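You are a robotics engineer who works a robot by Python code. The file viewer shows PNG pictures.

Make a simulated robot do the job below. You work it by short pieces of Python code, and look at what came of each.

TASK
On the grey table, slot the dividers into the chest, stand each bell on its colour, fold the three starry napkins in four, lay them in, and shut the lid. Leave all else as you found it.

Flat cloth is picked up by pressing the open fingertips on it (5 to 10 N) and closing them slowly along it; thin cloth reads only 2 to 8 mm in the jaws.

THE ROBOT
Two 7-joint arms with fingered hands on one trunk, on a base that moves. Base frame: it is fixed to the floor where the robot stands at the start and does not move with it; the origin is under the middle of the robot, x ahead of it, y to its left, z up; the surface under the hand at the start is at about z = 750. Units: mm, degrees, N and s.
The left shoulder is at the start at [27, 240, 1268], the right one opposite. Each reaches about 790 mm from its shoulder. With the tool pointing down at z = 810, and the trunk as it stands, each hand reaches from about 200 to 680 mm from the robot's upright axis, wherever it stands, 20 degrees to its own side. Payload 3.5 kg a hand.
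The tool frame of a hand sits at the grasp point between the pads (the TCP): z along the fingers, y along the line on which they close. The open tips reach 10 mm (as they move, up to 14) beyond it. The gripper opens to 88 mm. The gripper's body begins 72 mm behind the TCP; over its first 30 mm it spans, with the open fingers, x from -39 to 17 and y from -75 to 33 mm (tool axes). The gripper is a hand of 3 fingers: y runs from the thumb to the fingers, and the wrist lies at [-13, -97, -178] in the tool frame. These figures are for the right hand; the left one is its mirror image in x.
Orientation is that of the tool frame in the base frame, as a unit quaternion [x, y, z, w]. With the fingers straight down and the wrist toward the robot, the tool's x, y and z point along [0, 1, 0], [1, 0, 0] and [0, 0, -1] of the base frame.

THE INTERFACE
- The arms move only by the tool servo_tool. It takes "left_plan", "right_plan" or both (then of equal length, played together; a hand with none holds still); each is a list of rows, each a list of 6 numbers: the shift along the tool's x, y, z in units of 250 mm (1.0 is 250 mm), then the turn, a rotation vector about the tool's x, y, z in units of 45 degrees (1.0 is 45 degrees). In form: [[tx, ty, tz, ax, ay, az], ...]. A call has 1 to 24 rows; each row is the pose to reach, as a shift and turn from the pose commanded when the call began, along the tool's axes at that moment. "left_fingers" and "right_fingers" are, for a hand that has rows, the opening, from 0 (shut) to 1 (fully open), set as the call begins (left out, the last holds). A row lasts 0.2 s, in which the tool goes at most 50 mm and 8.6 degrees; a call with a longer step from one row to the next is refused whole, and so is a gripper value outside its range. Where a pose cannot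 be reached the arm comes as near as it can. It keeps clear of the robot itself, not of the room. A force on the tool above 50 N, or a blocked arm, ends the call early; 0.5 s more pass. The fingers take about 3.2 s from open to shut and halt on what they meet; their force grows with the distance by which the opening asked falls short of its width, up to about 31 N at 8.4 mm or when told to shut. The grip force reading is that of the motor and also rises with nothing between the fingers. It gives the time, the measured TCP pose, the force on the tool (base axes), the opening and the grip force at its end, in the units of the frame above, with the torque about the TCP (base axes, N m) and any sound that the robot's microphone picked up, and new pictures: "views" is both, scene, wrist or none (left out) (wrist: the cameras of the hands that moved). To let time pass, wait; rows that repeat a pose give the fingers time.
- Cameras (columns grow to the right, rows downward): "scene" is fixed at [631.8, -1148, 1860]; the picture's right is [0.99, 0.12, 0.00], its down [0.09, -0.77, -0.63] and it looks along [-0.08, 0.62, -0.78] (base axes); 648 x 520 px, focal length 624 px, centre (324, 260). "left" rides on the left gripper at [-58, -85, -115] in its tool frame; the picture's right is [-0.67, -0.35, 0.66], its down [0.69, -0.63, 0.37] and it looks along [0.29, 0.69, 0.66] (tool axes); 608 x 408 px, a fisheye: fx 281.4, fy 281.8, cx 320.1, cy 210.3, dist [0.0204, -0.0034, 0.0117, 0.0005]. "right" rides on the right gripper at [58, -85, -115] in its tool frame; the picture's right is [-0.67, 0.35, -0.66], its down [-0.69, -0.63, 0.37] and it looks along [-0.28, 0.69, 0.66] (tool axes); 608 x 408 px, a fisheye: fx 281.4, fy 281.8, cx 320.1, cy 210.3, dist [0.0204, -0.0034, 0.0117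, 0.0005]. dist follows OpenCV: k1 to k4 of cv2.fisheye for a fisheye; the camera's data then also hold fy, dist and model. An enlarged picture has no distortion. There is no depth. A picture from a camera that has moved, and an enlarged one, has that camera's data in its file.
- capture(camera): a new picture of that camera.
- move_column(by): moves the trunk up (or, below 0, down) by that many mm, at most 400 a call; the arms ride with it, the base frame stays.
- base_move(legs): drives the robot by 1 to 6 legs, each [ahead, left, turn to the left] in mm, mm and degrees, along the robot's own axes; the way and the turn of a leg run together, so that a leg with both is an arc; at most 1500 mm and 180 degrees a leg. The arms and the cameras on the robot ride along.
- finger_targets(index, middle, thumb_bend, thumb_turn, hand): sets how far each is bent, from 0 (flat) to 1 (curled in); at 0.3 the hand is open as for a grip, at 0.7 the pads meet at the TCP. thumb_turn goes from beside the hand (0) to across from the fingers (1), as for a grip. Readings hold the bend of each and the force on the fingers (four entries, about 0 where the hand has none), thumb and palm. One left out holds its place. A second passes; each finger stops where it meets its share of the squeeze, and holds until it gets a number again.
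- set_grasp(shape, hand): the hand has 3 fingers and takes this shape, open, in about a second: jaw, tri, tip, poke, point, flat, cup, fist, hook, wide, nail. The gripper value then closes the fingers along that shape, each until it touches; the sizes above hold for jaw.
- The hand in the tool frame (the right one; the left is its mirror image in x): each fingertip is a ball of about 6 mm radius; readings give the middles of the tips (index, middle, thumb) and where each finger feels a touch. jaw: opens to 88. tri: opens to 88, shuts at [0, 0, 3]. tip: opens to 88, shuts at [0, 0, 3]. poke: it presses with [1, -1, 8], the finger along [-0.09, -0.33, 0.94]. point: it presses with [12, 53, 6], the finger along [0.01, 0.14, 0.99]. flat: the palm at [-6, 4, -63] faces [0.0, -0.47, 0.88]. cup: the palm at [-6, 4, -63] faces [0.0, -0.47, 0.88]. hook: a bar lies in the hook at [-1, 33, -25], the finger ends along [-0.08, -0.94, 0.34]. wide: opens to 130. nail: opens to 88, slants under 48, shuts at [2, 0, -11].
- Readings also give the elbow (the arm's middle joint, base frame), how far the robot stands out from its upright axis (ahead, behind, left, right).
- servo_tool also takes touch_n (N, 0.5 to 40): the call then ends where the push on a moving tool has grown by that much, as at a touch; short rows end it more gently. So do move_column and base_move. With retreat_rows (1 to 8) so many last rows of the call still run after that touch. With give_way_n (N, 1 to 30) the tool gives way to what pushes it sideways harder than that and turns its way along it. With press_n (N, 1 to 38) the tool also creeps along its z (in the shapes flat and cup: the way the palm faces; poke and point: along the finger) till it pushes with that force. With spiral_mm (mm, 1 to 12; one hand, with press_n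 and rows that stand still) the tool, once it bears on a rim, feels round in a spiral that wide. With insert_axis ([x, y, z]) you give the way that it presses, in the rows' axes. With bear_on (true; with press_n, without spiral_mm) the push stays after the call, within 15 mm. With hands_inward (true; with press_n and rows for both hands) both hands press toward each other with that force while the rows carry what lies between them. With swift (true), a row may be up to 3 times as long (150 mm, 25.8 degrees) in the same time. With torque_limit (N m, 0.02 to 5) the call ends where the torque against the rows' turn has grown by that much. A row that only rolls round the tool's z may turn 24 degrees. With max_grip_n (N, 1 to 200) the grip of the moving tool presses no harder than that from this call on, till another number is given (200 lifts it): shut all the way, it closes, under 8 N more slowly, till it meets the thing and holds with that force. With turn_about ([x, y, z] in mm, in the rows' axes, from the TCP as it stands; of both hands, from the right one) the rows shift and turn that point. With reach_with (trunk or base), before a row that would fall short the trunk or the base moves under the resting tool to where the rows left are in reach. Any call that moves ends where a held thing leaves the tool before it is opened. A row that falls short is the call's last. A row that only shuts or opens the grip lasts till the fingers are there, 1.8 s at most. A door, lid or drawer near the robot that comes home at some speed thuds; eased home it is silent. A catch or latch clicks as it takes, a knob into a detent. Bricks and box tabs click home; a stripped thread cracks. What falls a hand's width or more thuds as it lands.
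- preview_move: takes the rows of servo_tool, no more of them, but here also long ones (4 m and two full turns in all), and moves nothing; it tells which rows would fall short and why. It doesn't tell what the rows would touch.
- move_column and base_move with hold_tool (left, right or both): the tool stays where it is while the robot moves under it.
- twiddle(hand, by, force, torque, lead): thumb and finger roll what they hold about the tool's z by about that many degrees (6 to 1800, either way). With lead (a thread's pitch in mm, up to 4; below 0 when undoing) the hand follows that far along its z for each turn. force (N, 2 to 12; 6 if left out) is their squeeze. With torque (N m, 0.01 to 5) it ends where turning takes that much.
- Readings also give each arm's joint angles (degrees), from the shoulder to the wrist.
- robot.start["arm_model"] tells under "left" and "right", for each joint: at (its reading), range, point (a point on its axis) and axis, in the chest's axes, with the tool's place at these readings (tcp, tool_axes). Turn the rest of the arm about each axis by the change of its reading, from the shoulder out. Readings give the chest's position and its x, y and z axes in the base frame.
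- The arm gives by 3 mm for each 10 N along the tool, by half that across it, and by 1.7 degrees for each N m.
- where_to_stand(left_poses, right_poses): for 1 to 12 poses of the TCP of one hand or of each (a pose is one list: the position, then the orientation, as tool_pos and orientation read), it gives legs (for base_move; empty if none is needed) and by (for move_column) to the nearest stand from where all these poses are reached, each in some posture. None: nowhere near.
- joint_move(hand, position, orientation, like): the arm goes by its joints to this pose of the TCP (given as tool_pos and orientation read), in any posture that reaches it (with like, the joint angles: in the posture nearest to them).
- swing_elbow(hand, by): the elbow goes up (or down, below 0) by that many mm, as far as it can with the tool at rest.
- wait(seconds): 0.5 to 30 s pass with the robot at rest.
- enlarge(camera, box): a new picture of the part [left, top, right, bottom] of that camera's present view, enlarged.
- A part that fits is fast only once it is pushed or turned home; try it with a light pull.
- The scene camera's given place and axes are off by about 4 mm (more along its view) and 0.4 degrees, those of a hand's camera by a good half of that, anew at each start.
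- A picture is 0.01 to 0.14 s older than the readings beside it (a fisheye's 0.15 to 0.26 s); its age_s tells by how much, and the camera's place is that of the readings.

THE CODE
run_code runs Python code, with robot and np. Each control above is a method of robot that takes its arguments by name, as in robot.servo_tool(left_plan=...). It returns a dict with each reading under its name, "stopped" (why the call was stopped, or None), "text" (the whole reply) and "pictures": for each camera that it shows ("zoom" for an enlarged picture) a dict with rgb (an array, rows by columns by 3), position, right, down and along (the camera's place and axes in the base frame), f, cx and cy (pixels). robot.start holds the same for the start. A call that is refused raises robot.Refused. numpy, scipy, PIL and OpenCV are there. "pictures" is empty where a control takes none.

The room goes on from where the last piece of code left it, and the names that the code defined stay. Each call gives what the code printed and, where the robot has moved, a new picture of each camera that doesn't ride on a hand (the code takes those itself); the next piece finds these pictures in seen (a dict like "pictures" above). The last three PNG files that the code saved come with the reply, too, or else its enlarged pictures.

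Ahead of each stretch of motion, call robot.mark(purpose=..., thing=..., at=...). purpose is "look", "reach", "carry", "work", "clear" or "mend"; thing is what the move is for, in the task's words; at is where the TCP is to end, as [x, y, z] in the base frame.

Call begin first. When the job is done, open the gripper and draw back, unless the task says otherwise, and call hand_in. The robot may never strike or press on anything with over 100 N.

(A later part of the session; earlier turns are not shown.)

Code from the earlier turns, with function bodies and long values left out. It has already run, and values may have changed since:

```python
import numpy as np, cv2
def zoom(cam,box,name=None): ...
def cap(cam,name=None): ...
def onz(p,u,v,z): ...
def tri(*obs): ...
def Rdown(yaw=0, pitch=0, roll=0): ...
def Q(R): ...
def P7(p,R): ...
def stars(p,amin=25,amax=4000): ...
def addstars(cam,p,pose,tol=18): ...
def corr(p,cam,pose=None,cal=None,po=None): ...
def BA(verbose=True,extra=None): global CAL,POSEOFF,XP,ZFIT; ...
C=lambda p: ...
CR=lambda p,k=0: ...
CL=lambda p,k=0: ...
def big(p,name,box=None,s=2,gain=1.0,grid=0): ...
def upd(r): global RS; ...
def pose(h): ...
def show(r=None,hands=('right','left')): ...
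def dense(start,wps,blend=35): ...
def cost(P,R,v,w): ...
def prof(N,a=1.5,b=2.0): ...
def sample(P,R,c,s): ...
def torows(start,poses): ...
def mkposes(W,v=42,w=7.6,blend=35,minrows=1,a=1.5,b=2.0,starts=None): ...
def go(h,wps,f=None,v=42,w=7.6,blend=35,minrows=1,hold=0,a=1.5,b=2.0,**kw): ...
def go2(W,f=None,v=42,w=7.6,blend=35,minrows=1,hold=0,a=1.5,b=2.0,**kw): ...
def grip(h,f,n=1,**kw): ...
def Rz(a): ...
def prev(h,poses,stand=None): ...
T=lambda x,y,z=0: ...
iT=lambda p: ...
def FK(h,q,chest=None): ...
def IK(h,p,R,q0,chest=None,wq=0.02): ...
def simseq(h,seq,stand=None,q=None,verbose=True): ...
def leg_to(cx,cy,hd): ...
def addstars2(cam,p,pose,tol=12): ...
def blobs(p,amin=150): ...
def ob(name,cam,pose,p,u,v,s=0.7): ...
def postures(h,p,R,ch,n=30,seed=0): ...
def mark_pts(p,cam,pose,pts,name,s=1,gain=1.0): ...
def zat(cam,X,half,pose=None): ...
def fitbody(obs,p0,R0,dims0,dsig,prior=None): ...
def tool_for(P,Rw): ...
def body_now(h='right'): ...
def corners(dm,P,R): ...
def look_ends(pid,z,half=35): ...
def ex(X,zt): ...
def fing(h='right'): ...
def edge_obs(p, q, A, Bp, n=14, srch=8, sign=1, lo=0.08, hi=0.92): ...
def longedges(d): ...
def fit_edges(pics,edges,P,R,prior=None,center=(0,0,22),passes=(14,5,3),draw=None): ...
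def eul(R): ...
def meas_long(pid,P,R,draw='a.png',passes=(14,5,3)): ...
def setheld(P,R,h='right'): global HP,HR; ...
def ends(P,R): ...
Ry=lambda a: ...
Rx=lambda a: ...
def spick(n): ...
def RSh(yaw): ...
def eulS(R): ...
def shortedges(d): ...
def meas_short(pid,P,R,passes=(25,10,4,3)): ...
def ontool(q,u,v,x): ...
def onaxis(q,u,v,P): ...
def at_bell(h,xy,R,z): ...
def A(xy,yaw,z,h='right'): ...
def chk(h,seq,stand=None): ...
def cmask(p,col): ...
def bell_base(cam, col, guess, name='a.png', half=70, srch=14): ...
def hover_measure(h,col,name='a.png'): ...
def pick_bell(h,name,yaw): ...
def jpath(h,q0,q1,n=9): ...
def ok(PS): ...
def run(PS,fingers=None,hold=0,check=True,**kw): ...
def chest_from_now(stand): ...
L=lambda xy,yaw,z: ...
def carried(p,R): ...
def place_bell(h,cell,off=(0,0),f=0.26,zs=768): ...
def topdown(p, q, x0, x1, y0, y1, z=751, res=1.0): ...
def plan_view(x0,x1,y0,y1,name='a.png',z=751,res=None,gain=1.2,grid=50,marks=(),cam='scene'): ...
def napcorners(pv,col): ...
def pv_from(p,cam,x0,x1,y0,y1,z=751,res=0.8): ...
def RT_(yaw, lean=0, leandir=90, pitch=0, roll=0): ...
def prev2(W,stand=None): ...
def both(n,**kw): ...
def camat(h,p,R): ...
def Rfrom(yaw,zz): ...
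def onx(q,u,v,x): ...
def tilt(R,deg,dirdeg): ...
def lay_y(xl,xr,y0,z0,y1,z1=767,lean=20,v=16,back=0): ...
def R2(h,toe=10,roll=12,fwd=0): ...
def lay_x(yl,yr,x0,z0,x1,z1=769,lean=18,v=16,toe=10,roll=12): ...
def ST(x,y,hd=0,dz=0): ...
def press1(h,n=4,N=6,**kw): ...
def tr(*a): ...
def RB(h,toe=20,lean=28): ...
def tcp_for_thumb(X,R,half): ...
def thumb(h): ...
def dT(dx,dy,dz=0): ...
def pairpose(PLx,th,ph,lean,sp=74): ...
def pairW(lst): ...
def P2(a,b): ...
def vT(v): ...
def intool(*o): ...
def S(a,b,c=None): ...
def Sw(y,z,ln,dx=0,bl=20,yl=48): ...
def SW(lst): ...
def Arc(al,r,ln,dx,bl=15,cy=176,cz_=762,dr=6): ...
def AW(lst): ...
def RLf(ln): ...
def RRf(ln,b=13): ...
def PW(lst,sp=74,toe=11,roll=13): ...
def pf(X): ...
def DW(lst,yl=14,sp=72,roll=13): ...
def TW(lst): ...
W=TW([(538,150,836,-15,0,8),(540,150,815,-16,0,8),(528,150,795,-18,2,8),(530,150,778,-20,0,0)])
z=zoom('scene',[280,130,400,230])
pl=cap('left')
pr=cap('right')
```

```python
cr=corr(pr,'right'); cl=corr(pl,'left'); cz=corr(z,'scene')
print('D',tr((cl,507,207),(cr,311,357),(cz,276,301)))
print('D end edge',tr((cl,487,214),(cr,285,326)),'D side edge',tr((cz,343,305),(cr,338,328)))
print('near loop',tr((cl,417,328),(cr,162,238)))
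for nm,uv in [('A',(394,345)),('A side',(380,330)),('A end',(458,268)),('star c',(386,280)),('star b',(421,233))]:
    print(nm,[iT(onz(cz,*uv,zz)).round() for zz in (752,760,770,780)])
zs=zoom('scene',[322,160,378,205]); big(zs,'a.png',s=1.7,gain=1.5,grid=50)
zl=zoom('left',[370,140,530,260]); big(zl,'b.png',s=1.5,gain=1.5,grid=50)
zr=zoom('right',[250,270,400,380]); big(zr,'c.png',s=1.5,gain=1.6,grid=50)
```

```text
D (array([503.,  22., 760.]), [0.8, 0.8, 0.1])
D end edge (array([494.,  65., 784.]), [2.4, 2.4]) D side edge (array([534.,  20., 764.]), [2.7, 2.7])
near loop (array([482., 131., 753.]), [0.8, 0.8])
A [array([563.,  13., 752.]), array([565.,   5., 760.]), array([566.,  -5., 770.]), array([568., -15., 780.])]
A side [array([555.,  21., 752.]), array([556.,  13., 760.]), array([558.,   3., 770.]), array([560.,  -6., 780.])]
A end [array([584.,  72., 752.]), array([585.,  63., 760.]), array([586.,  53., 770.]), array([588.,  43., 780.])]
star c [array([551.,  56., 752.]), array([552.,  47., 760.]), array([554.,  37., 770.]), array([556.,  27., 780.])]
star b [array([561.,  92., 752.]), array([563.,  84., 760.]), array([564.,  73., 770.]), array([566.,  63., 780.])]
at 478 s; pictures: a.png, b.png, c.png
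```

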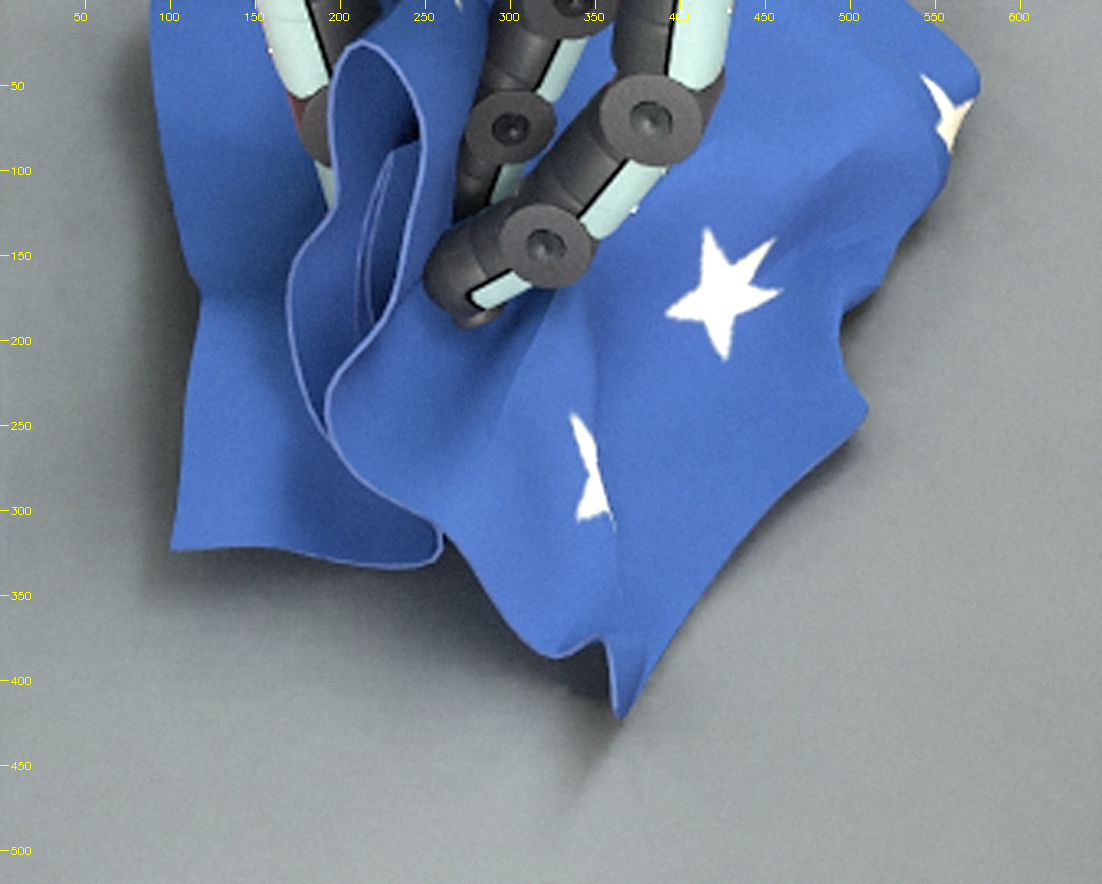

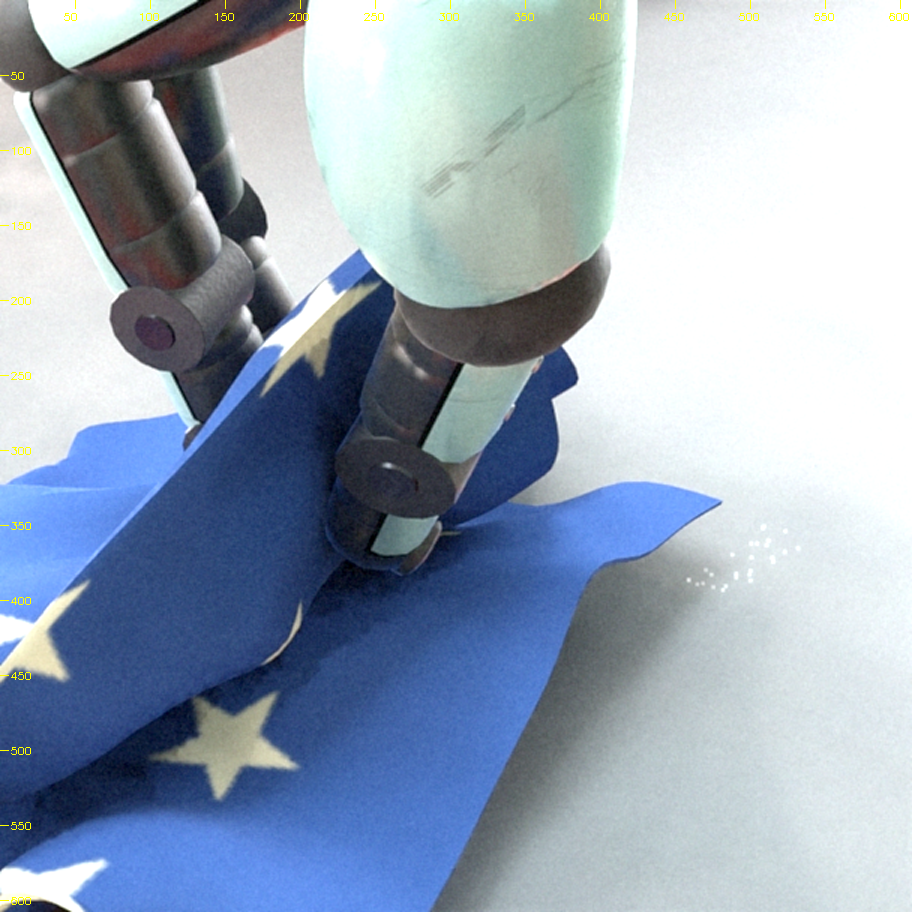

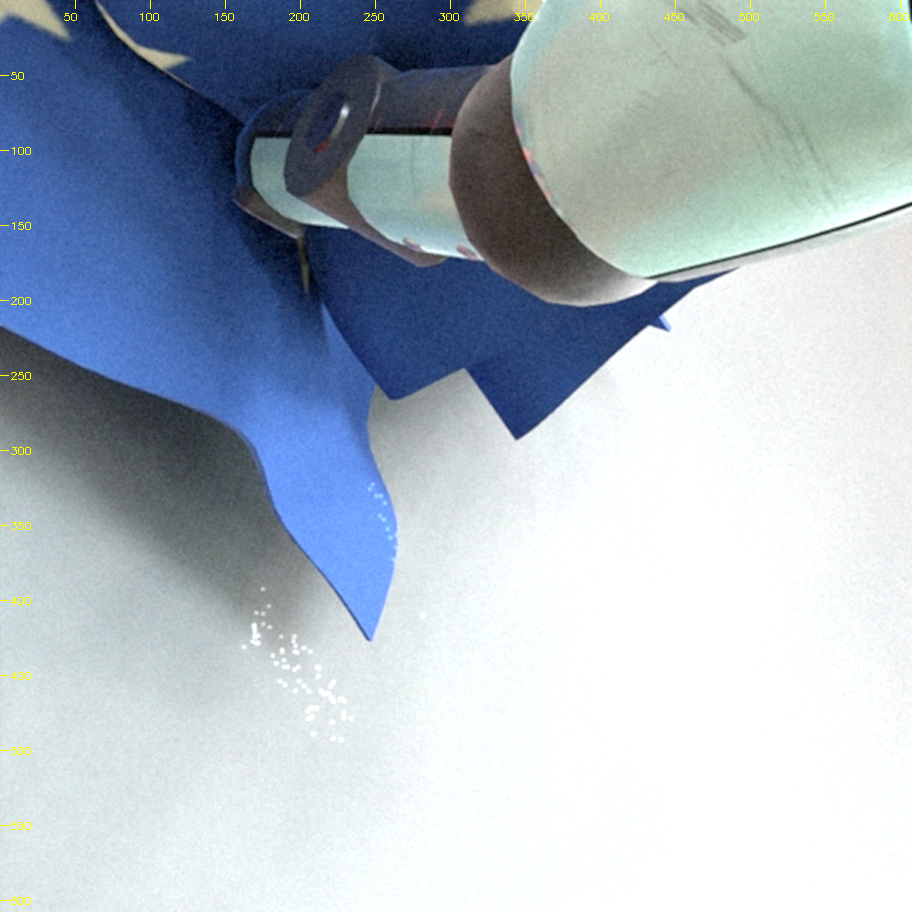

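```python
W=TW([(556,156,783,-20,-4,0)])
robot.mark(purpose='mend',thing='blue napkin',at=[float(x) for x in W['right'][-1][0]])
go2(W,v=12,w=5)
p,R=pose('right')
go('right',[(p+dT(0,-2,8),R)],f=0.3,v=4,minrows=5)
Rp=RT_(62,2,240)
robot.mark(purpose='reach',thing='blue napkin',at=[float(x) for x in T(505,15,815)])
go('right',[(p+dT(0,-12,52),R,15),(T(520,25,835),RT_(40,4,220),20),(T(503,12,812),Rp)],f=0.27,v=22,hold=2)
zs=zoom('scene',[310,145,390,215]); big(zs,'a.png',s=1.6,gain=1.5,grid=50)
pl=cap('left'); pr=cap('right')
big(pl,'b.png',box=[300,100,600,400],s=3,gain=1.4,grid=50); big(pr,'c.png',box=[130,108,430,408],s=3,gain=1.6,grid=50)
show()
```

```text
t 483.7 stopped: None base [44.9, 5.2, -5.5] chest [67.4, 3.9, 1133.9]
right [501.  -39.1 812.4] yaw 56.2 z [ 0.016  0.031 -0.999] F [-1.9, -1.7, -0.8] M [0.48, -0.12, -0.08] w 22.8 gf 0.0 elbow [362.0, -383.0, 1097.0] q [82.4, 44.9, -91.0, 107.0, 63.3, -39.7, 45.6]
left [568.8  99.2 782.9] yaw -16.3 z [-0.125 -0.545 -0.829] F [-2.0, 0.5, -2.3] M [-0.24, -0.46, 0.08] w 0.0 gf 14.1 elbow [365.0, 433.0, 1080.0] q [66.3, 64.9, -89.1, 102.5, 28.9, -14.1, 103.6]
at 484 s; pictures: scene, a.png, b.png, c.png
```

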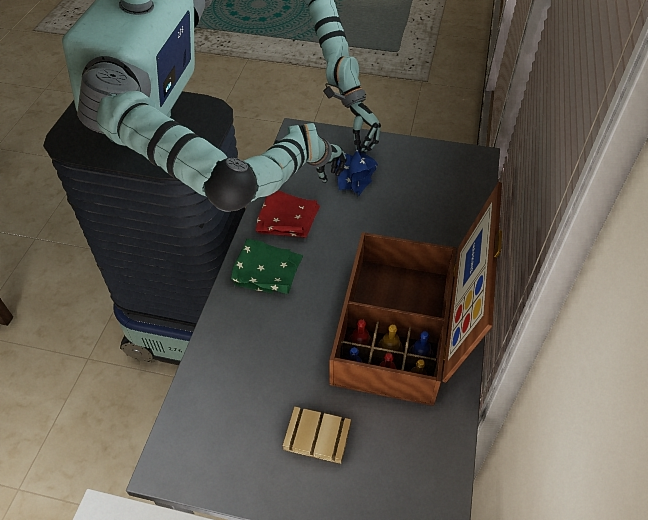

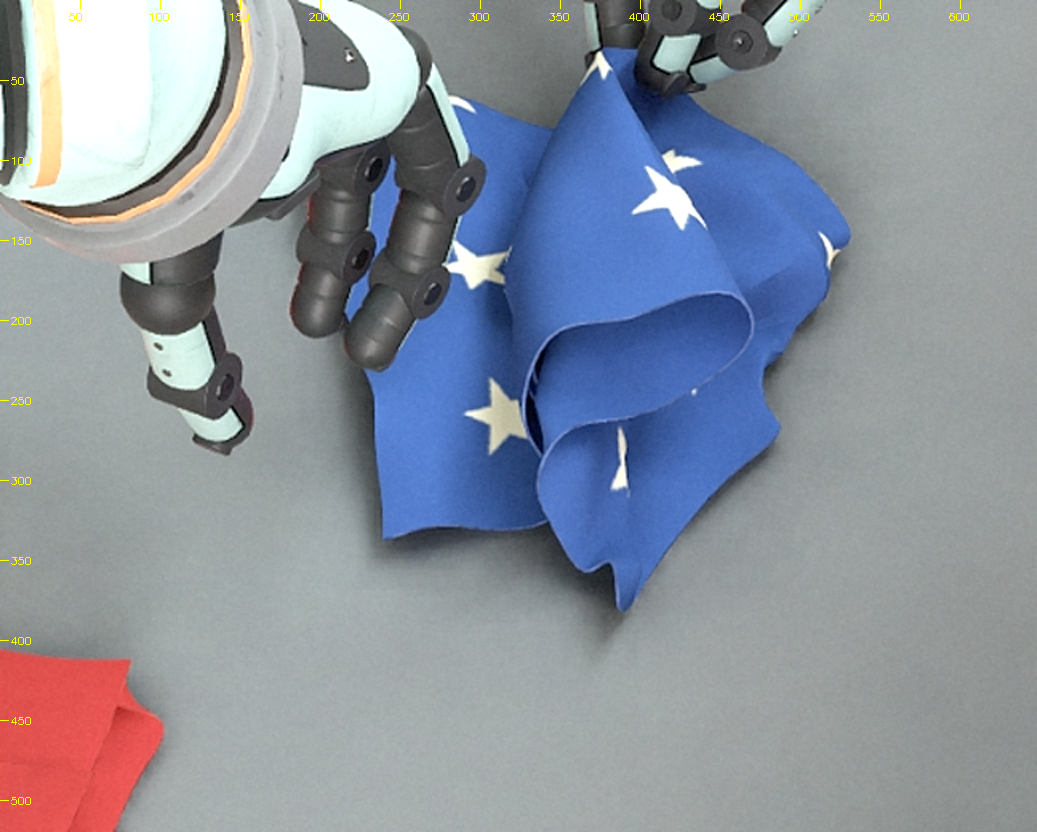

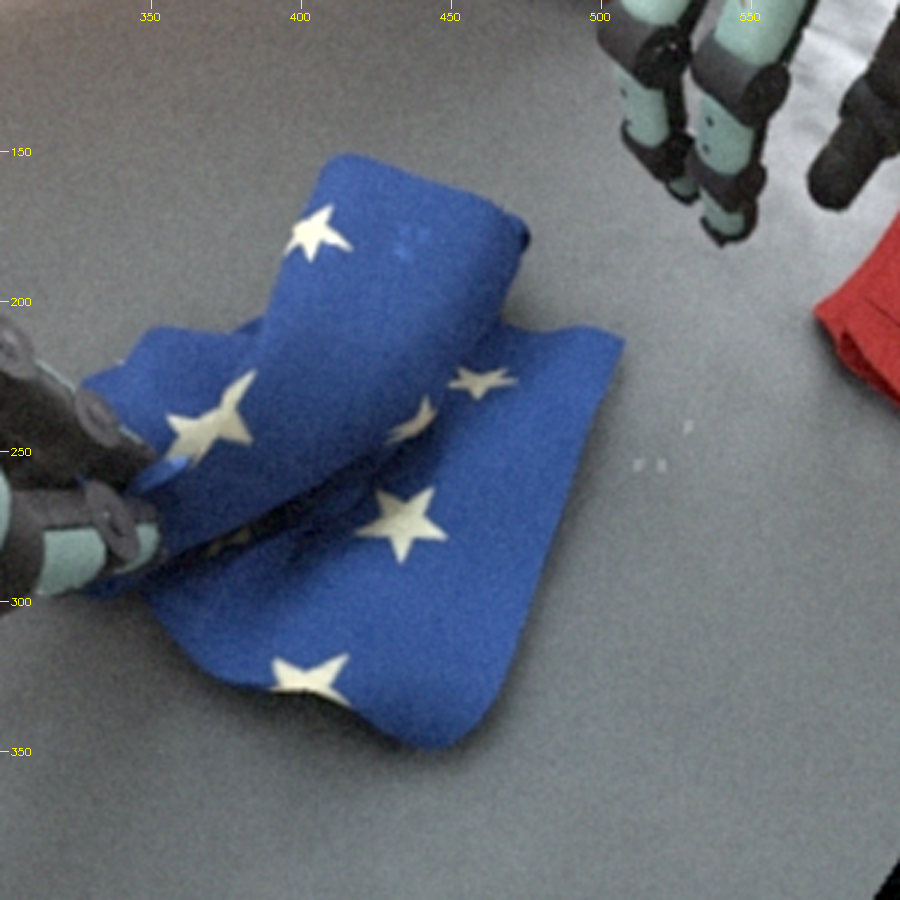

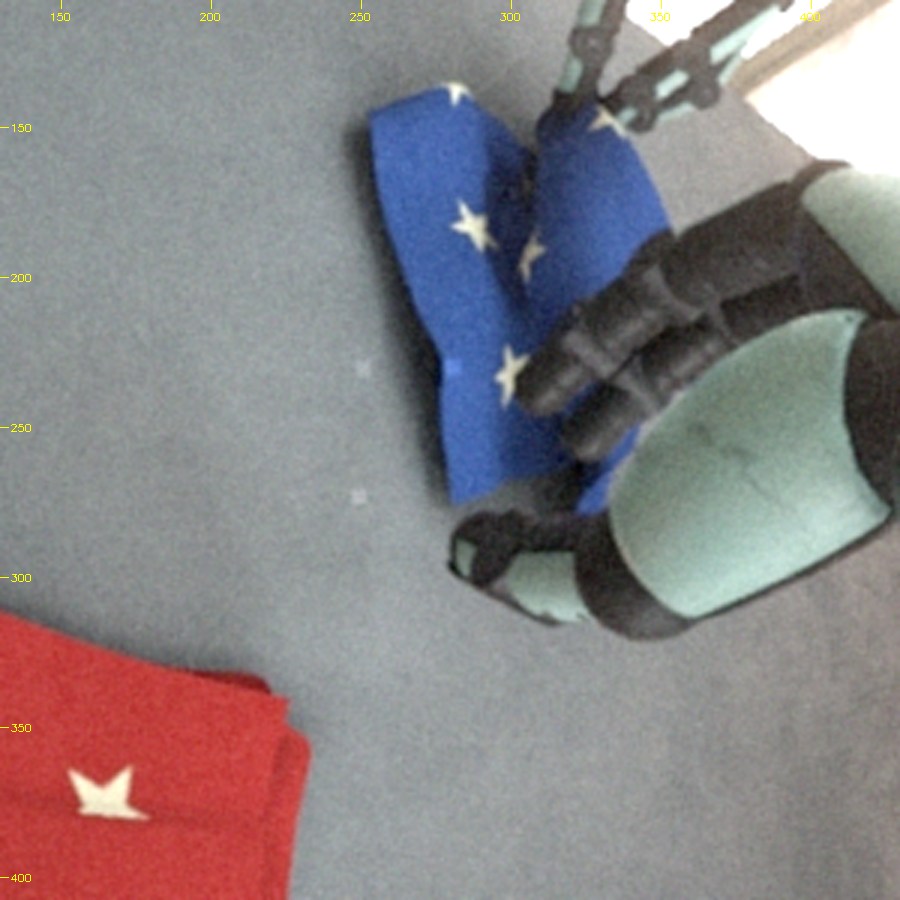

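```python
cr=corr(pr,'right'); cl=corr(pl,'left'); cz=corr(zs,'scene')
print('D',tr((cl,508,213),(cr,281,276),(cz,240,336)))
print('D star',tr((cl,460,227),(cr,300,232),(cz,310,260)))
print('end edge',tr((cr,277,228),(cz,229,233)))
print('ridge tip',tr((cl,416,151),(cz,462,186)))
for nm,uv in [('A',(390,381)),('A side',(367,357)),('A end',(487,268)),('A end2',(440,312)),('S side',(337,305)),('D side',(335,327)),('D side2',(285,329))]:
    print(nm,[iT(onz(cz,*uv,zz)).round() for zz in (752,760,770,780)])
zr=zoom('right',[250,200,370,320]); big(zr,'c.png',s=1.5,gain=1.6,grid=50)
```

```text
D (array([523.,  22., 756.]), [0.8, 1.1, 0.4])
D star (array([540.,  63., 757.]), [1.0, 0.8, 0.4])
end edge (array([511.,  56., 767.]), [2.3, 2.3])
ridge tip (array([589.,  63., 799.]), [1.8, 1.8])
A [array([577.,  16., 752.]), array([578.,   8., 760.]), array([579.,  -2., 770.]), array([581., -12., 780.])]
A side [array([567.,  25., 752.]), array([568.,  17., 760.]), array([570.,   7., 770.]), array([571.,  -2., 780.])]
A end [array([599.,  77., 752.]), array([600.,  68., 760.]), array([601.,  58., 770.]), array([603.,  47., 780.])]
A end2 [array([587.,  52., 752.]), array([588.,  44., 760.]), array([590.,  34., 770.]), array([591.,  23., 780.])]
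S side [array([552.,  48., 752.]), array([554.,  40., 760.]), array([555.,  29., 770.]), array([557.,  19., 780.])]
D side [array([554.,  37., 752.]), array([555.,  29., 760.]), array([557.,  19., 770.]), array([558.,   9., 780.])]
D side2 [array([537.,  32., 752.]), array([539.,  24., 760.]), array([540.,  14., 770.]), array([542.,   4., 780.])]
at 484 s; pictures: c.png
```

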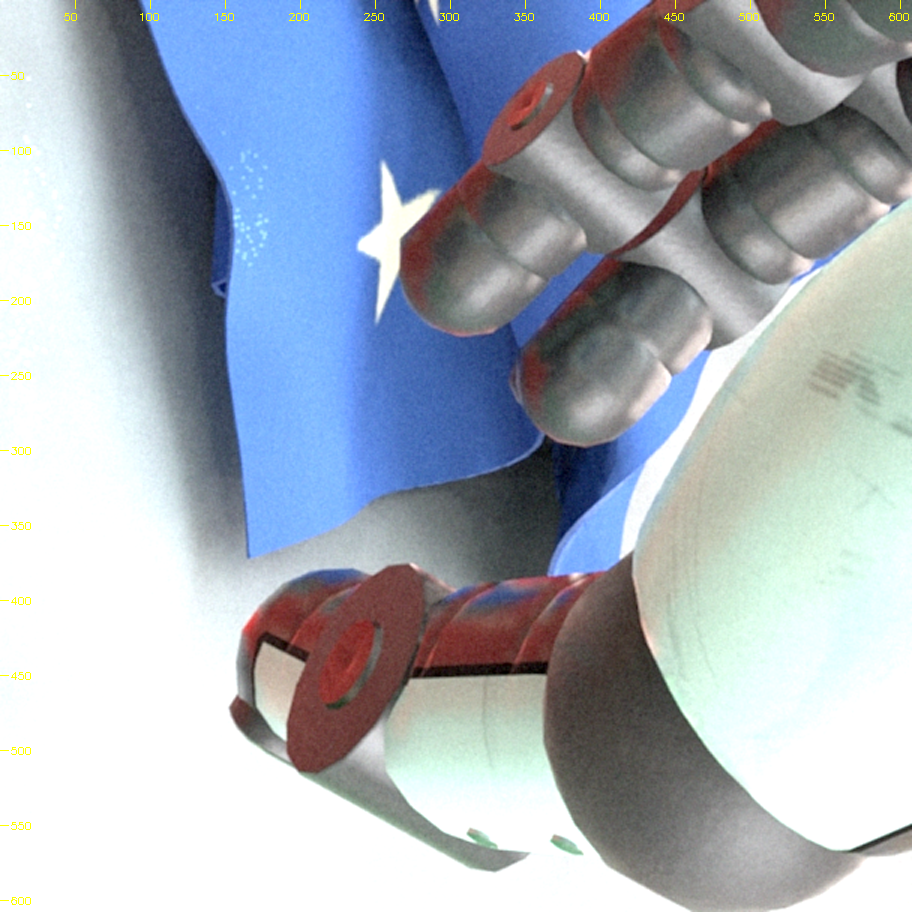

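```python
RR=RT_(44,0,224); pR=T(525.5,35,764)
robot.mark(purpose='reach',thing='blue napkin',at=[float(x) for x in pR])
go('right',[(pR+dT(-3,-3,24),RR,8),(pR,RR)],f=0.27,v=18,hold=1)
press1('right',5,6)
zs=zoom('scene',[310,145,390,215]); big(zs,'a.png',s=1.6,gain=1.5,grid=50)
zr=zoom('right',[240,190,380,330]); big(zr,'c.png',s=1.5,gain=1.6,grid=50)
zl=zoom('left',[440,150,560,270]); big(zl,'b.png',s=1.5,gain=1.5,grid=50)
show(hands=('right',)); fing('right')
```

```text
t 486.6 stopped: None base [44.9, 5.2, -5.5] chest [67.1, 4.3, 1133.3]
right [526.8 -17.2 761.4] yaw 38.3 z [ 0.002 -0.001 -1.   ] F [-1.4, -0.4, 4.0] M [0.34, -0.36, 0.06] w 23.2 gf 0.1 elbow [368.0, -342.0, 1043.0] q [75.7, 33.9, -88.0, 96.9, 51.6, -52.8, 70.0]
486.6 [[4.5, 18.5, 2.4], [-9.1, 17.7, 2.1], [0.0, -17.7, 2.6]] [0.0, 0.0, 0.0, 0.0, 0.0, 0.1] [None, None, [2.9, -22.3, 10.5]] 0.1
at 487 s; pictures: scene, a.png, c.png, b.png
```

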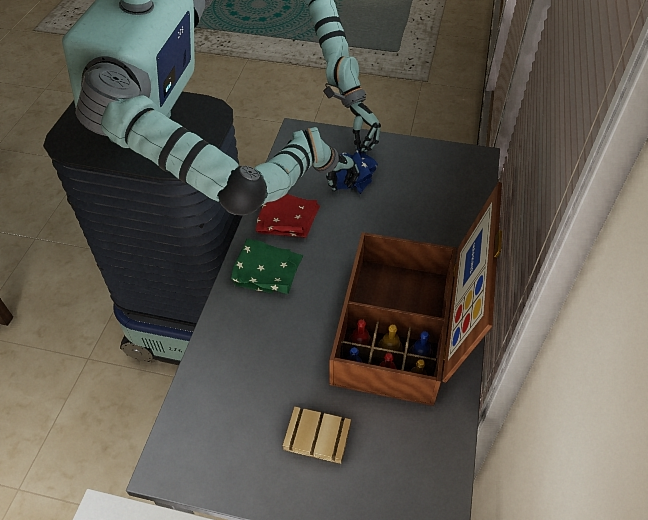

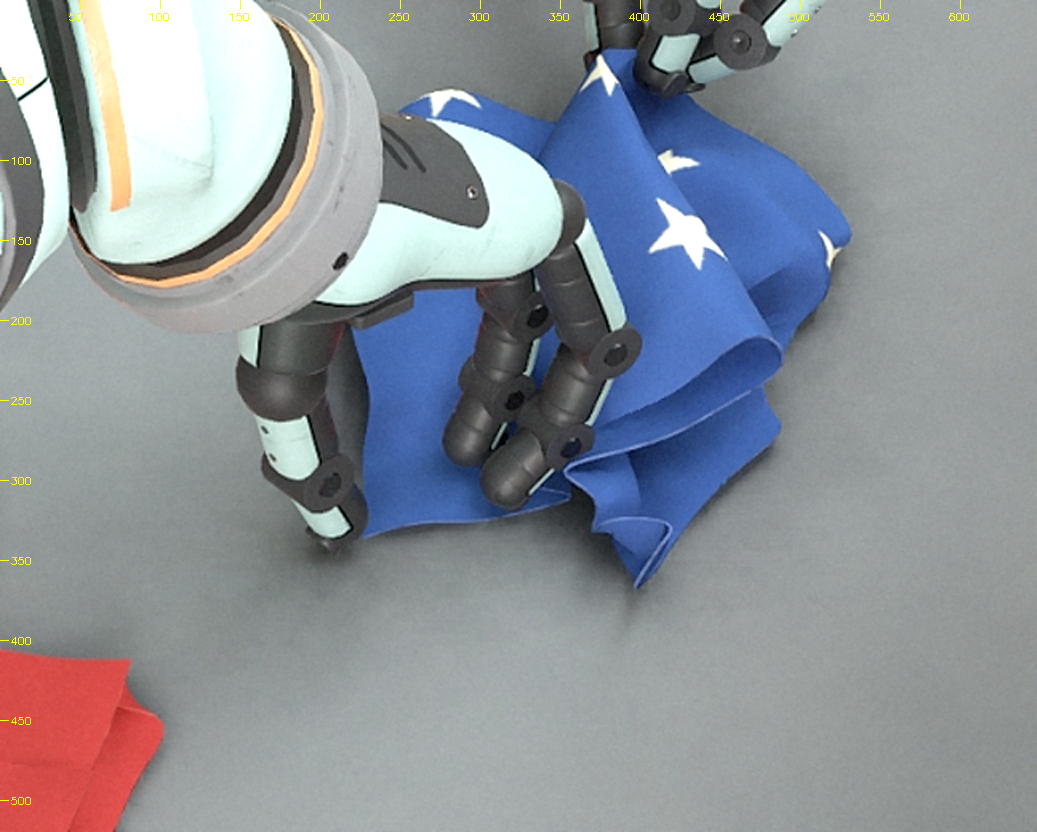

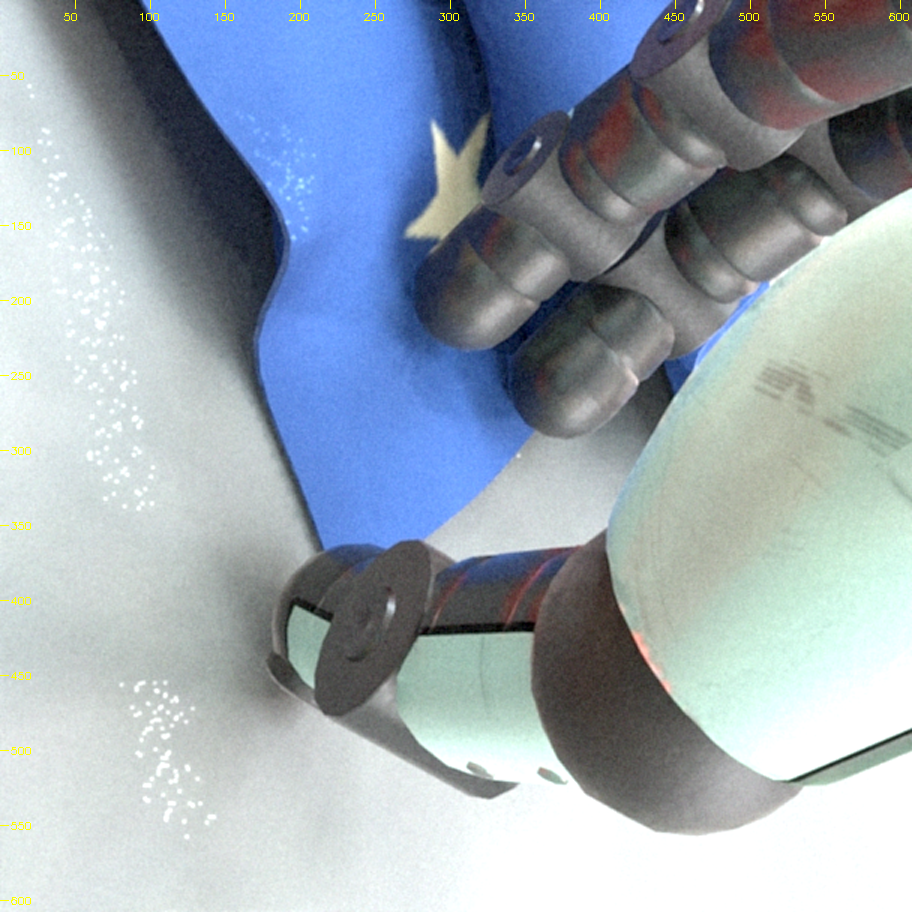

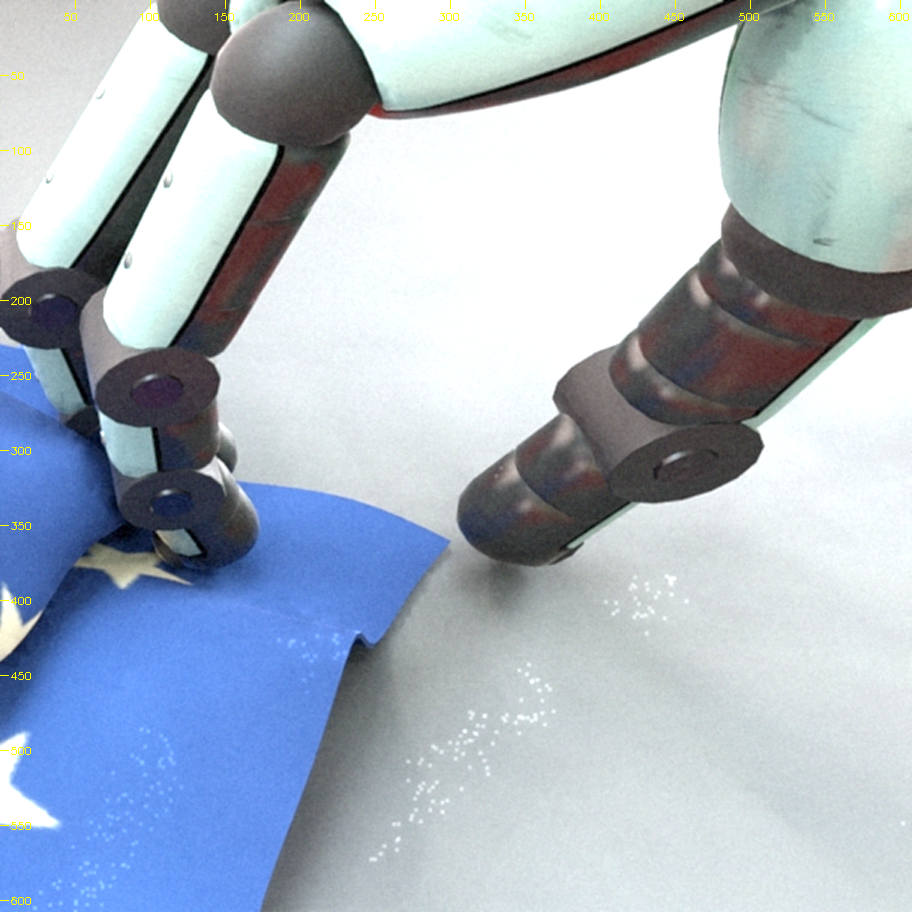

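```python
p,R=pose('right')
ppL=pairpose((580,130,1000),8,0,0)['left']
RRa=pairpose((0,0,0),48,0,0)['right'][1]
W={'left':[(T(560,154,830),pairpose((0,0,0),-16,0,-2)['left'][1],30),ppL],
   'right':[(p+dT(-14,-14,35),R,15),(T(515,-15,860),pairpose((0,0,0),25,0,0)['right'][1],30),(T(540,-20,900),RRa)]}
robot.mark(purpose='mend',thing='blue napkin',at=[float(x) for x in ppL[0]])
go2(W,f={'left':0,'right':0.4},v=24,hold=4)
zs=zoom('scene',[310,90,410,210]); big(zs,'a.png',s=1.6,gain=1.5,grid=50)
pl=cap('left'); pr=cap('right')
big(pl,'b.png',box=[300,108,600,408],s=3,gain=1.4,grid=50); big(pr,'c.png',box=[90,60,420,390],s=2.8,gain=1.6,grid=50)
show()
```

```text
t 491.4 stopped: None base [44.9, 5.2, -5.5] chest [67.2, 3.1, 1133.7]
right [535.8 -74.2 898.5] yaw -0.2 z [ 0.083  0.877 -0.474] F [-2.0, -1.1, -3.1] M [0.56, -0.31, -0.2] w 35.0 gf 0.1 elbow [244.0, -458.0, 986.0] q [44.4, 53.3, -54.0, 112.8, 29.9, -19.0, 104.0]
left [590.2  71.5 999.8] yaw -16.8 z [-0.013 -0.109 -0.994] F [-1.9, 0.6, -0.9] M [-0.19, -0.31, -0.01] w 0.0 gf 14.1 elbow [382.0, 372.0, 1279.0] q [119.5, 65.3, -107.9, 114.6, 83.8, -52.2, 91.7]
at 492 s; pictures: scene, a.png, b.png, c.png
```

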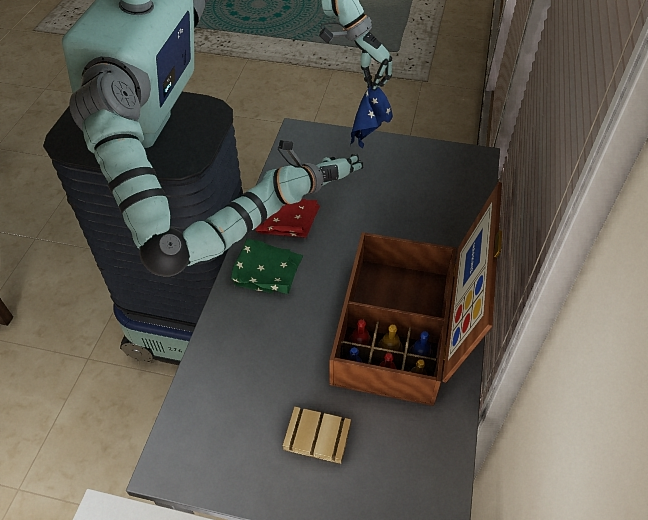

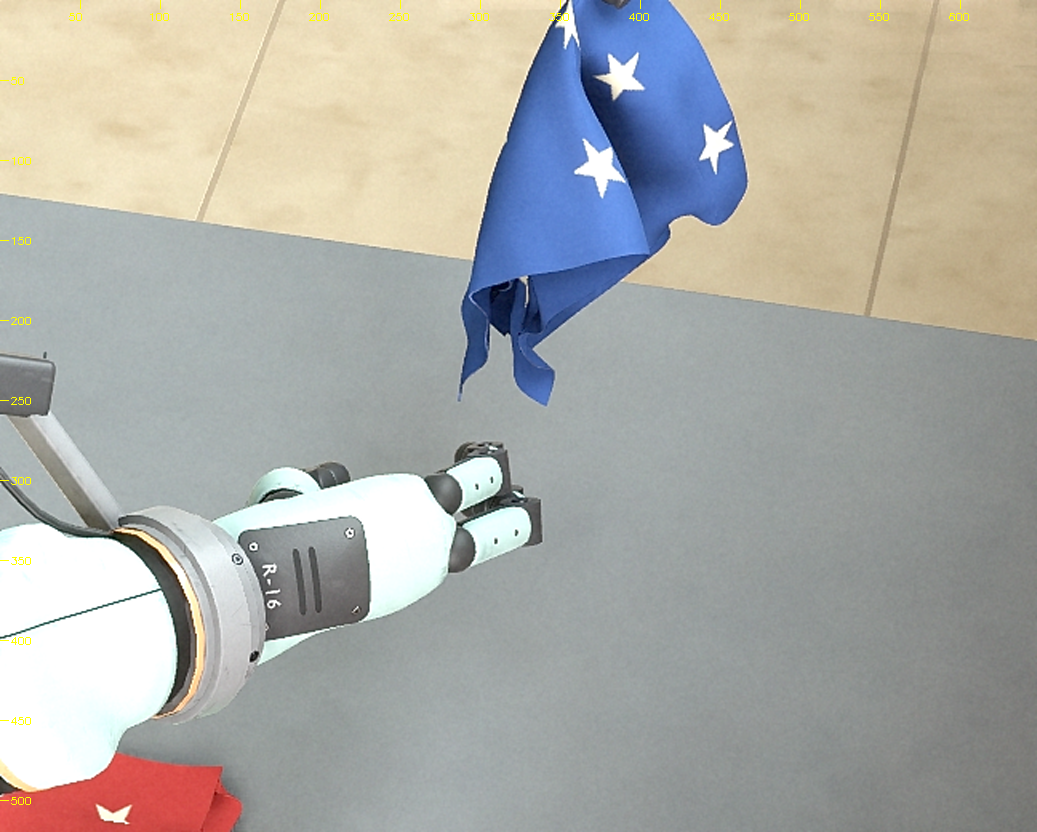

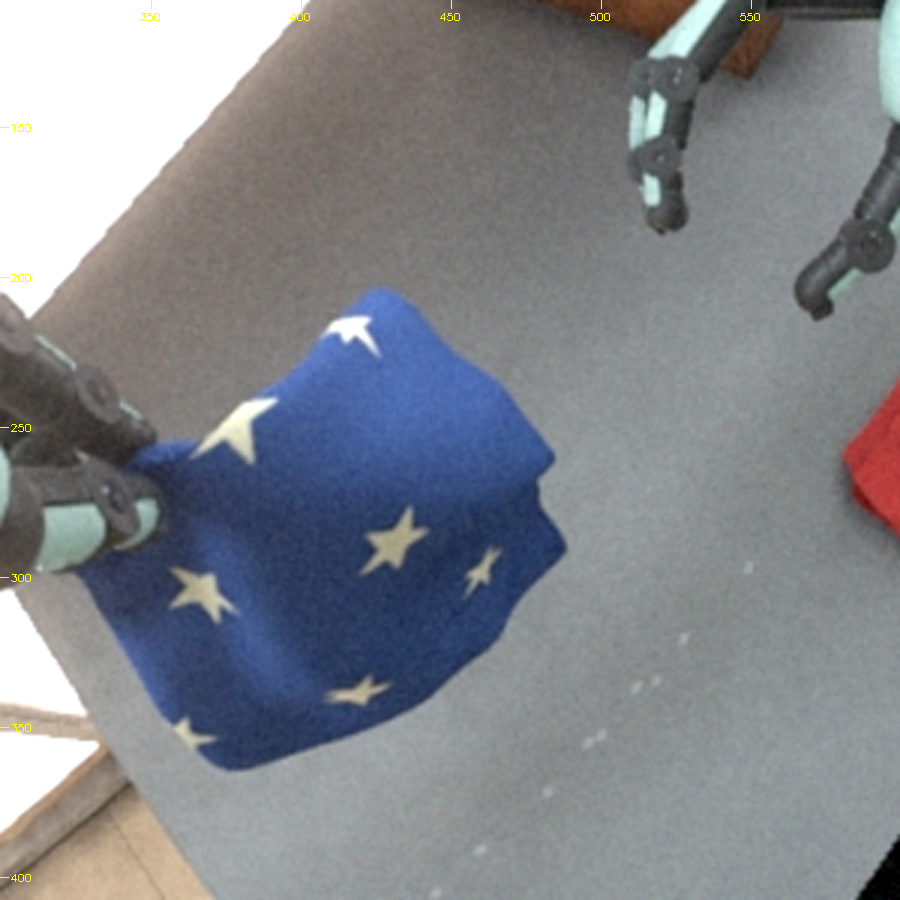

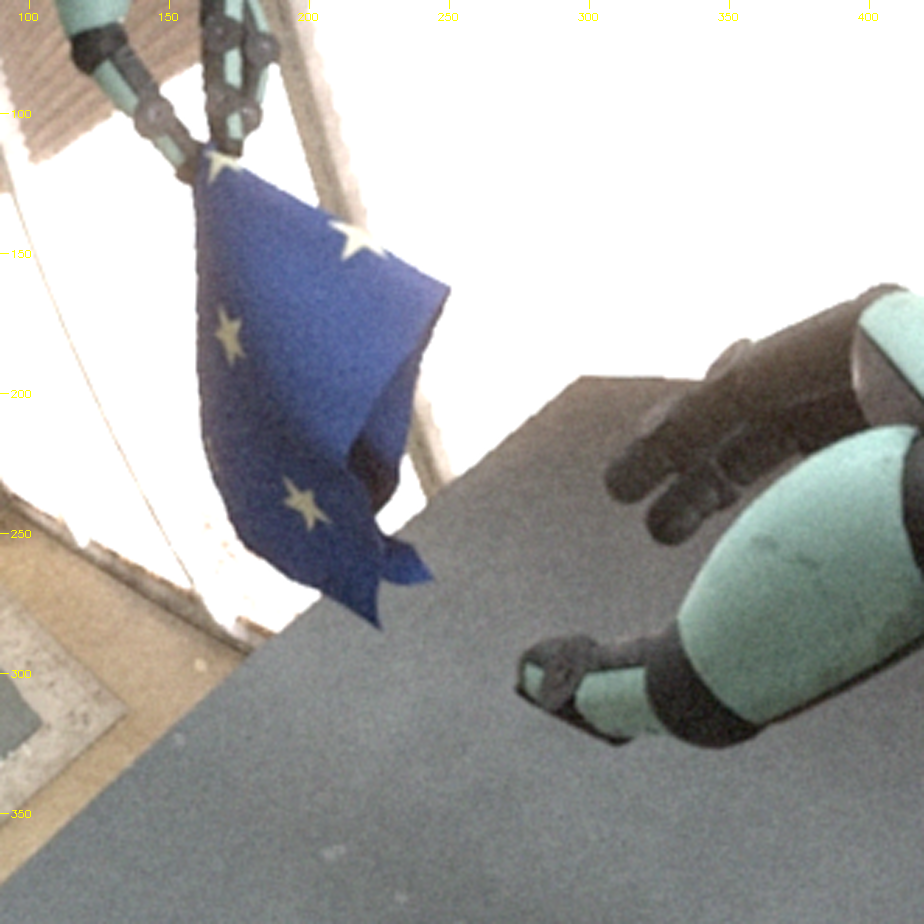

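```python
cr=corr(pr,'right'); cl=corr(pl,'left'); cz=corr(zs,'scene')
print('D',tr((cl,489,291),(cr,226,285),(cz,287,250)))
print('A',tr((cr,244,266),(cz,341,253)))
print('D star',tr((cl,460,298),(cr,199,239)))
print('side bend',tr((cl,484,260),(cr,213,226)),tr((cz,293,183),(cr,213,226)))
zr=zoom('right',[165,200,265,300]); big(zr,'c.png',s=1.5,gain=1.6,grid=50)
zl=zoom('left',[420,230,520,350]); big(zl,'b.png',s=1.5,gain=1.5,grid=50)
z2=zoom('scene',[340,122,375,155]); big(z2,'a.png',s=1.5,gain=1.5,grid=50)
```

```text
D (array([540.,  75., 854.]), [1.6, 2.2, 2.7])
A (array([572.,  88., 846.]), [0.4, 0.4])
D star (array([546.,  96., 894.]), [0.2, 0.2])
side bend (array([545.,  65., 911.]), [0.8, 0.8]) (array([546.,  67., 909.]), [0.5, 0.5])
at 492 s; pictures: c.png, b.png, a.png
```

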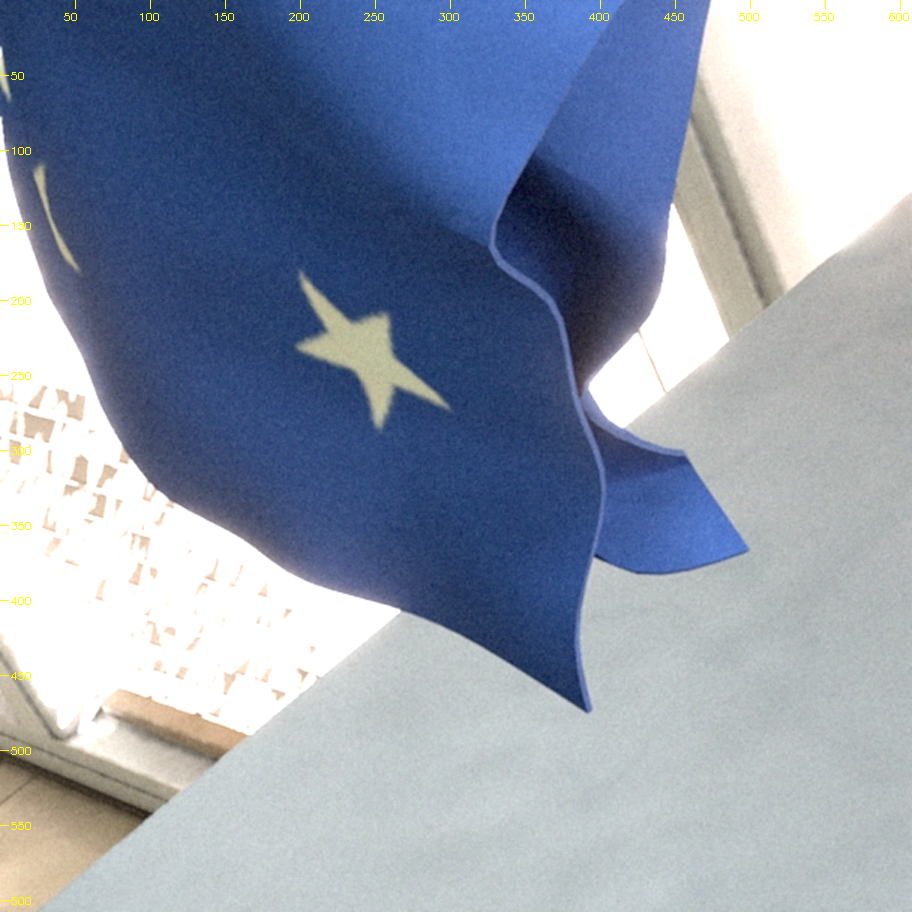

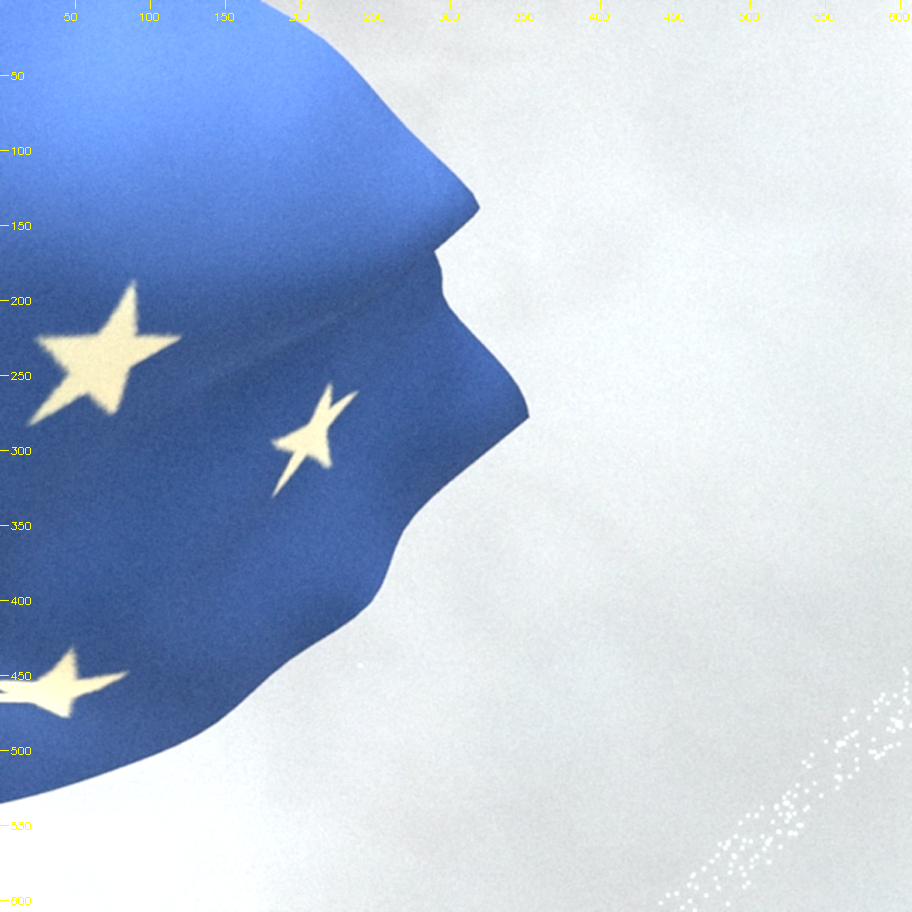

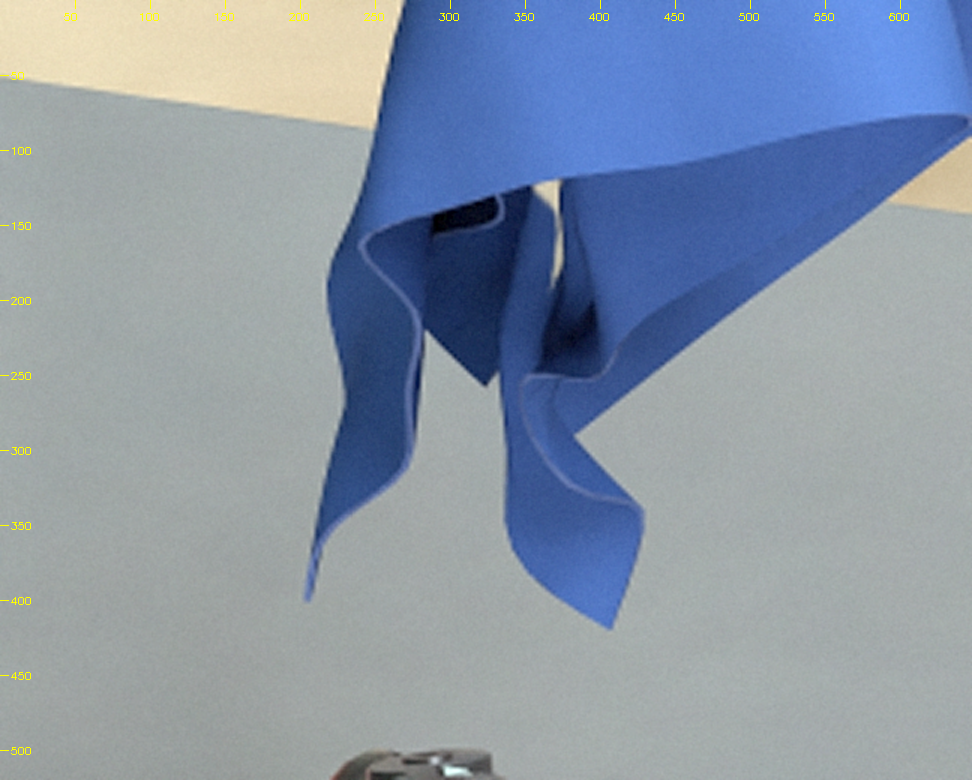

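```python
czr=corr(zr,'right'); czl=corr(zl,'left'); cz2=corr(z2,'scene')
print('D',tr((czr,393,473),(cz2,205,400)),tr((czr,393,473),(czl,352,277)))
print('side1',tr((czr,386,420),(cz2,214,358)),'side2',tr((czr,402,325),(cz2,272,308)),'side3',tr((czr,368,200),(cz2,278,212)),'side4',tr((czr,328,163),(cz2,241,161)))
print('end1',tr((czr,270,406),(czl,275,343)),tr((czr,195,383),(czl,250,398)))
print('A',tr((czr,498,366),(cz2,407,418)),'A2',tr((czr,456,301),(cz2,428,338)),'A3',tr((czr,392,260),(cz2,351,252)))
```

```text
D (array([539.,  76., 853.]), [0.2, 0.2]) (array([538.,  74., 855.]), [0.4, 0.4])
side1 (array([541.,  74., 864.]), [0.1, 0.1]) side2 (array([550.,  73., 876.]), [0.1, 0.1]) side3 (array([550.,  69., 899.]), [0.5, 0.5]) side4 (array([545.,  66., 909.]), [0.1, 0.1])
end1 (array([537.,  95., 866.]), [1.2, 1.2]) (array([533., 106., 871.]), [0.9, 0.9])
A (array([570.,  84., 848.]), [0.1, 0.1]) A2 (array([571.,  90., 860.]), [0.6, 0.6]) A3 (array([559.,  85., 879.]), [0.1, 0.1])
at 492 s; pictures: none, as the robot has not moved
```

```python
zt=np.array([0.10,1,0.0]); zt/=np.linalg.norm(zt); yt=np.array([1,-0.10,0.0]); yt/=np.linalg.norm(yt)
Rg=np.column_stack([vT(np.cross(yt,zt)),vT(yt),vT(zt)])
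W=[(T(537,42,862),Rg,14),(T(541,85,863),Rg,4),(T(542,85.5,875),Rg)]
print(prev2({'right':[w[:2] for w in W]}))
robot.mark(purpose='reach',thing='blue napkin',at=[float(x) for x in W[-1][0]])
go('right',W,f=0.2,v=16,hold=2)
zr=zoom('right',[230,180,380,340]); big(zr,'c.png',s=1.5,gain=1.6,grid=50)
zl=zoom('left',[420,210,540,350]); big(zl,'b.png',s=1.5,gain=1.5,grid=50)
z2=zoom('scene',[335,118,380,160]); big(z2,'a.png',s=1.5,gain=1.5,grid=50)
show(hands=('right',))
```

```text
every row is in reach
t 494.2 stopped: None base [44.9, 5.2, -5.5] chest [66.9, 3.8, 1133.7]
right [548.1  31.7 874.9] yaw -11.6 z [0.201 0.98  0.007] F [-0.8, -1.7, -5.5] M [0.73, -0.65, 0.13] w 18.2 gf 0.2 elbow [195.0, -308.0, 854.0] q [26.6, 16.8, -39.9, 95.6, 17.7, -7.5, 99.6]
at 495 s; pictures: scene, c.png, b.png, a.png
```

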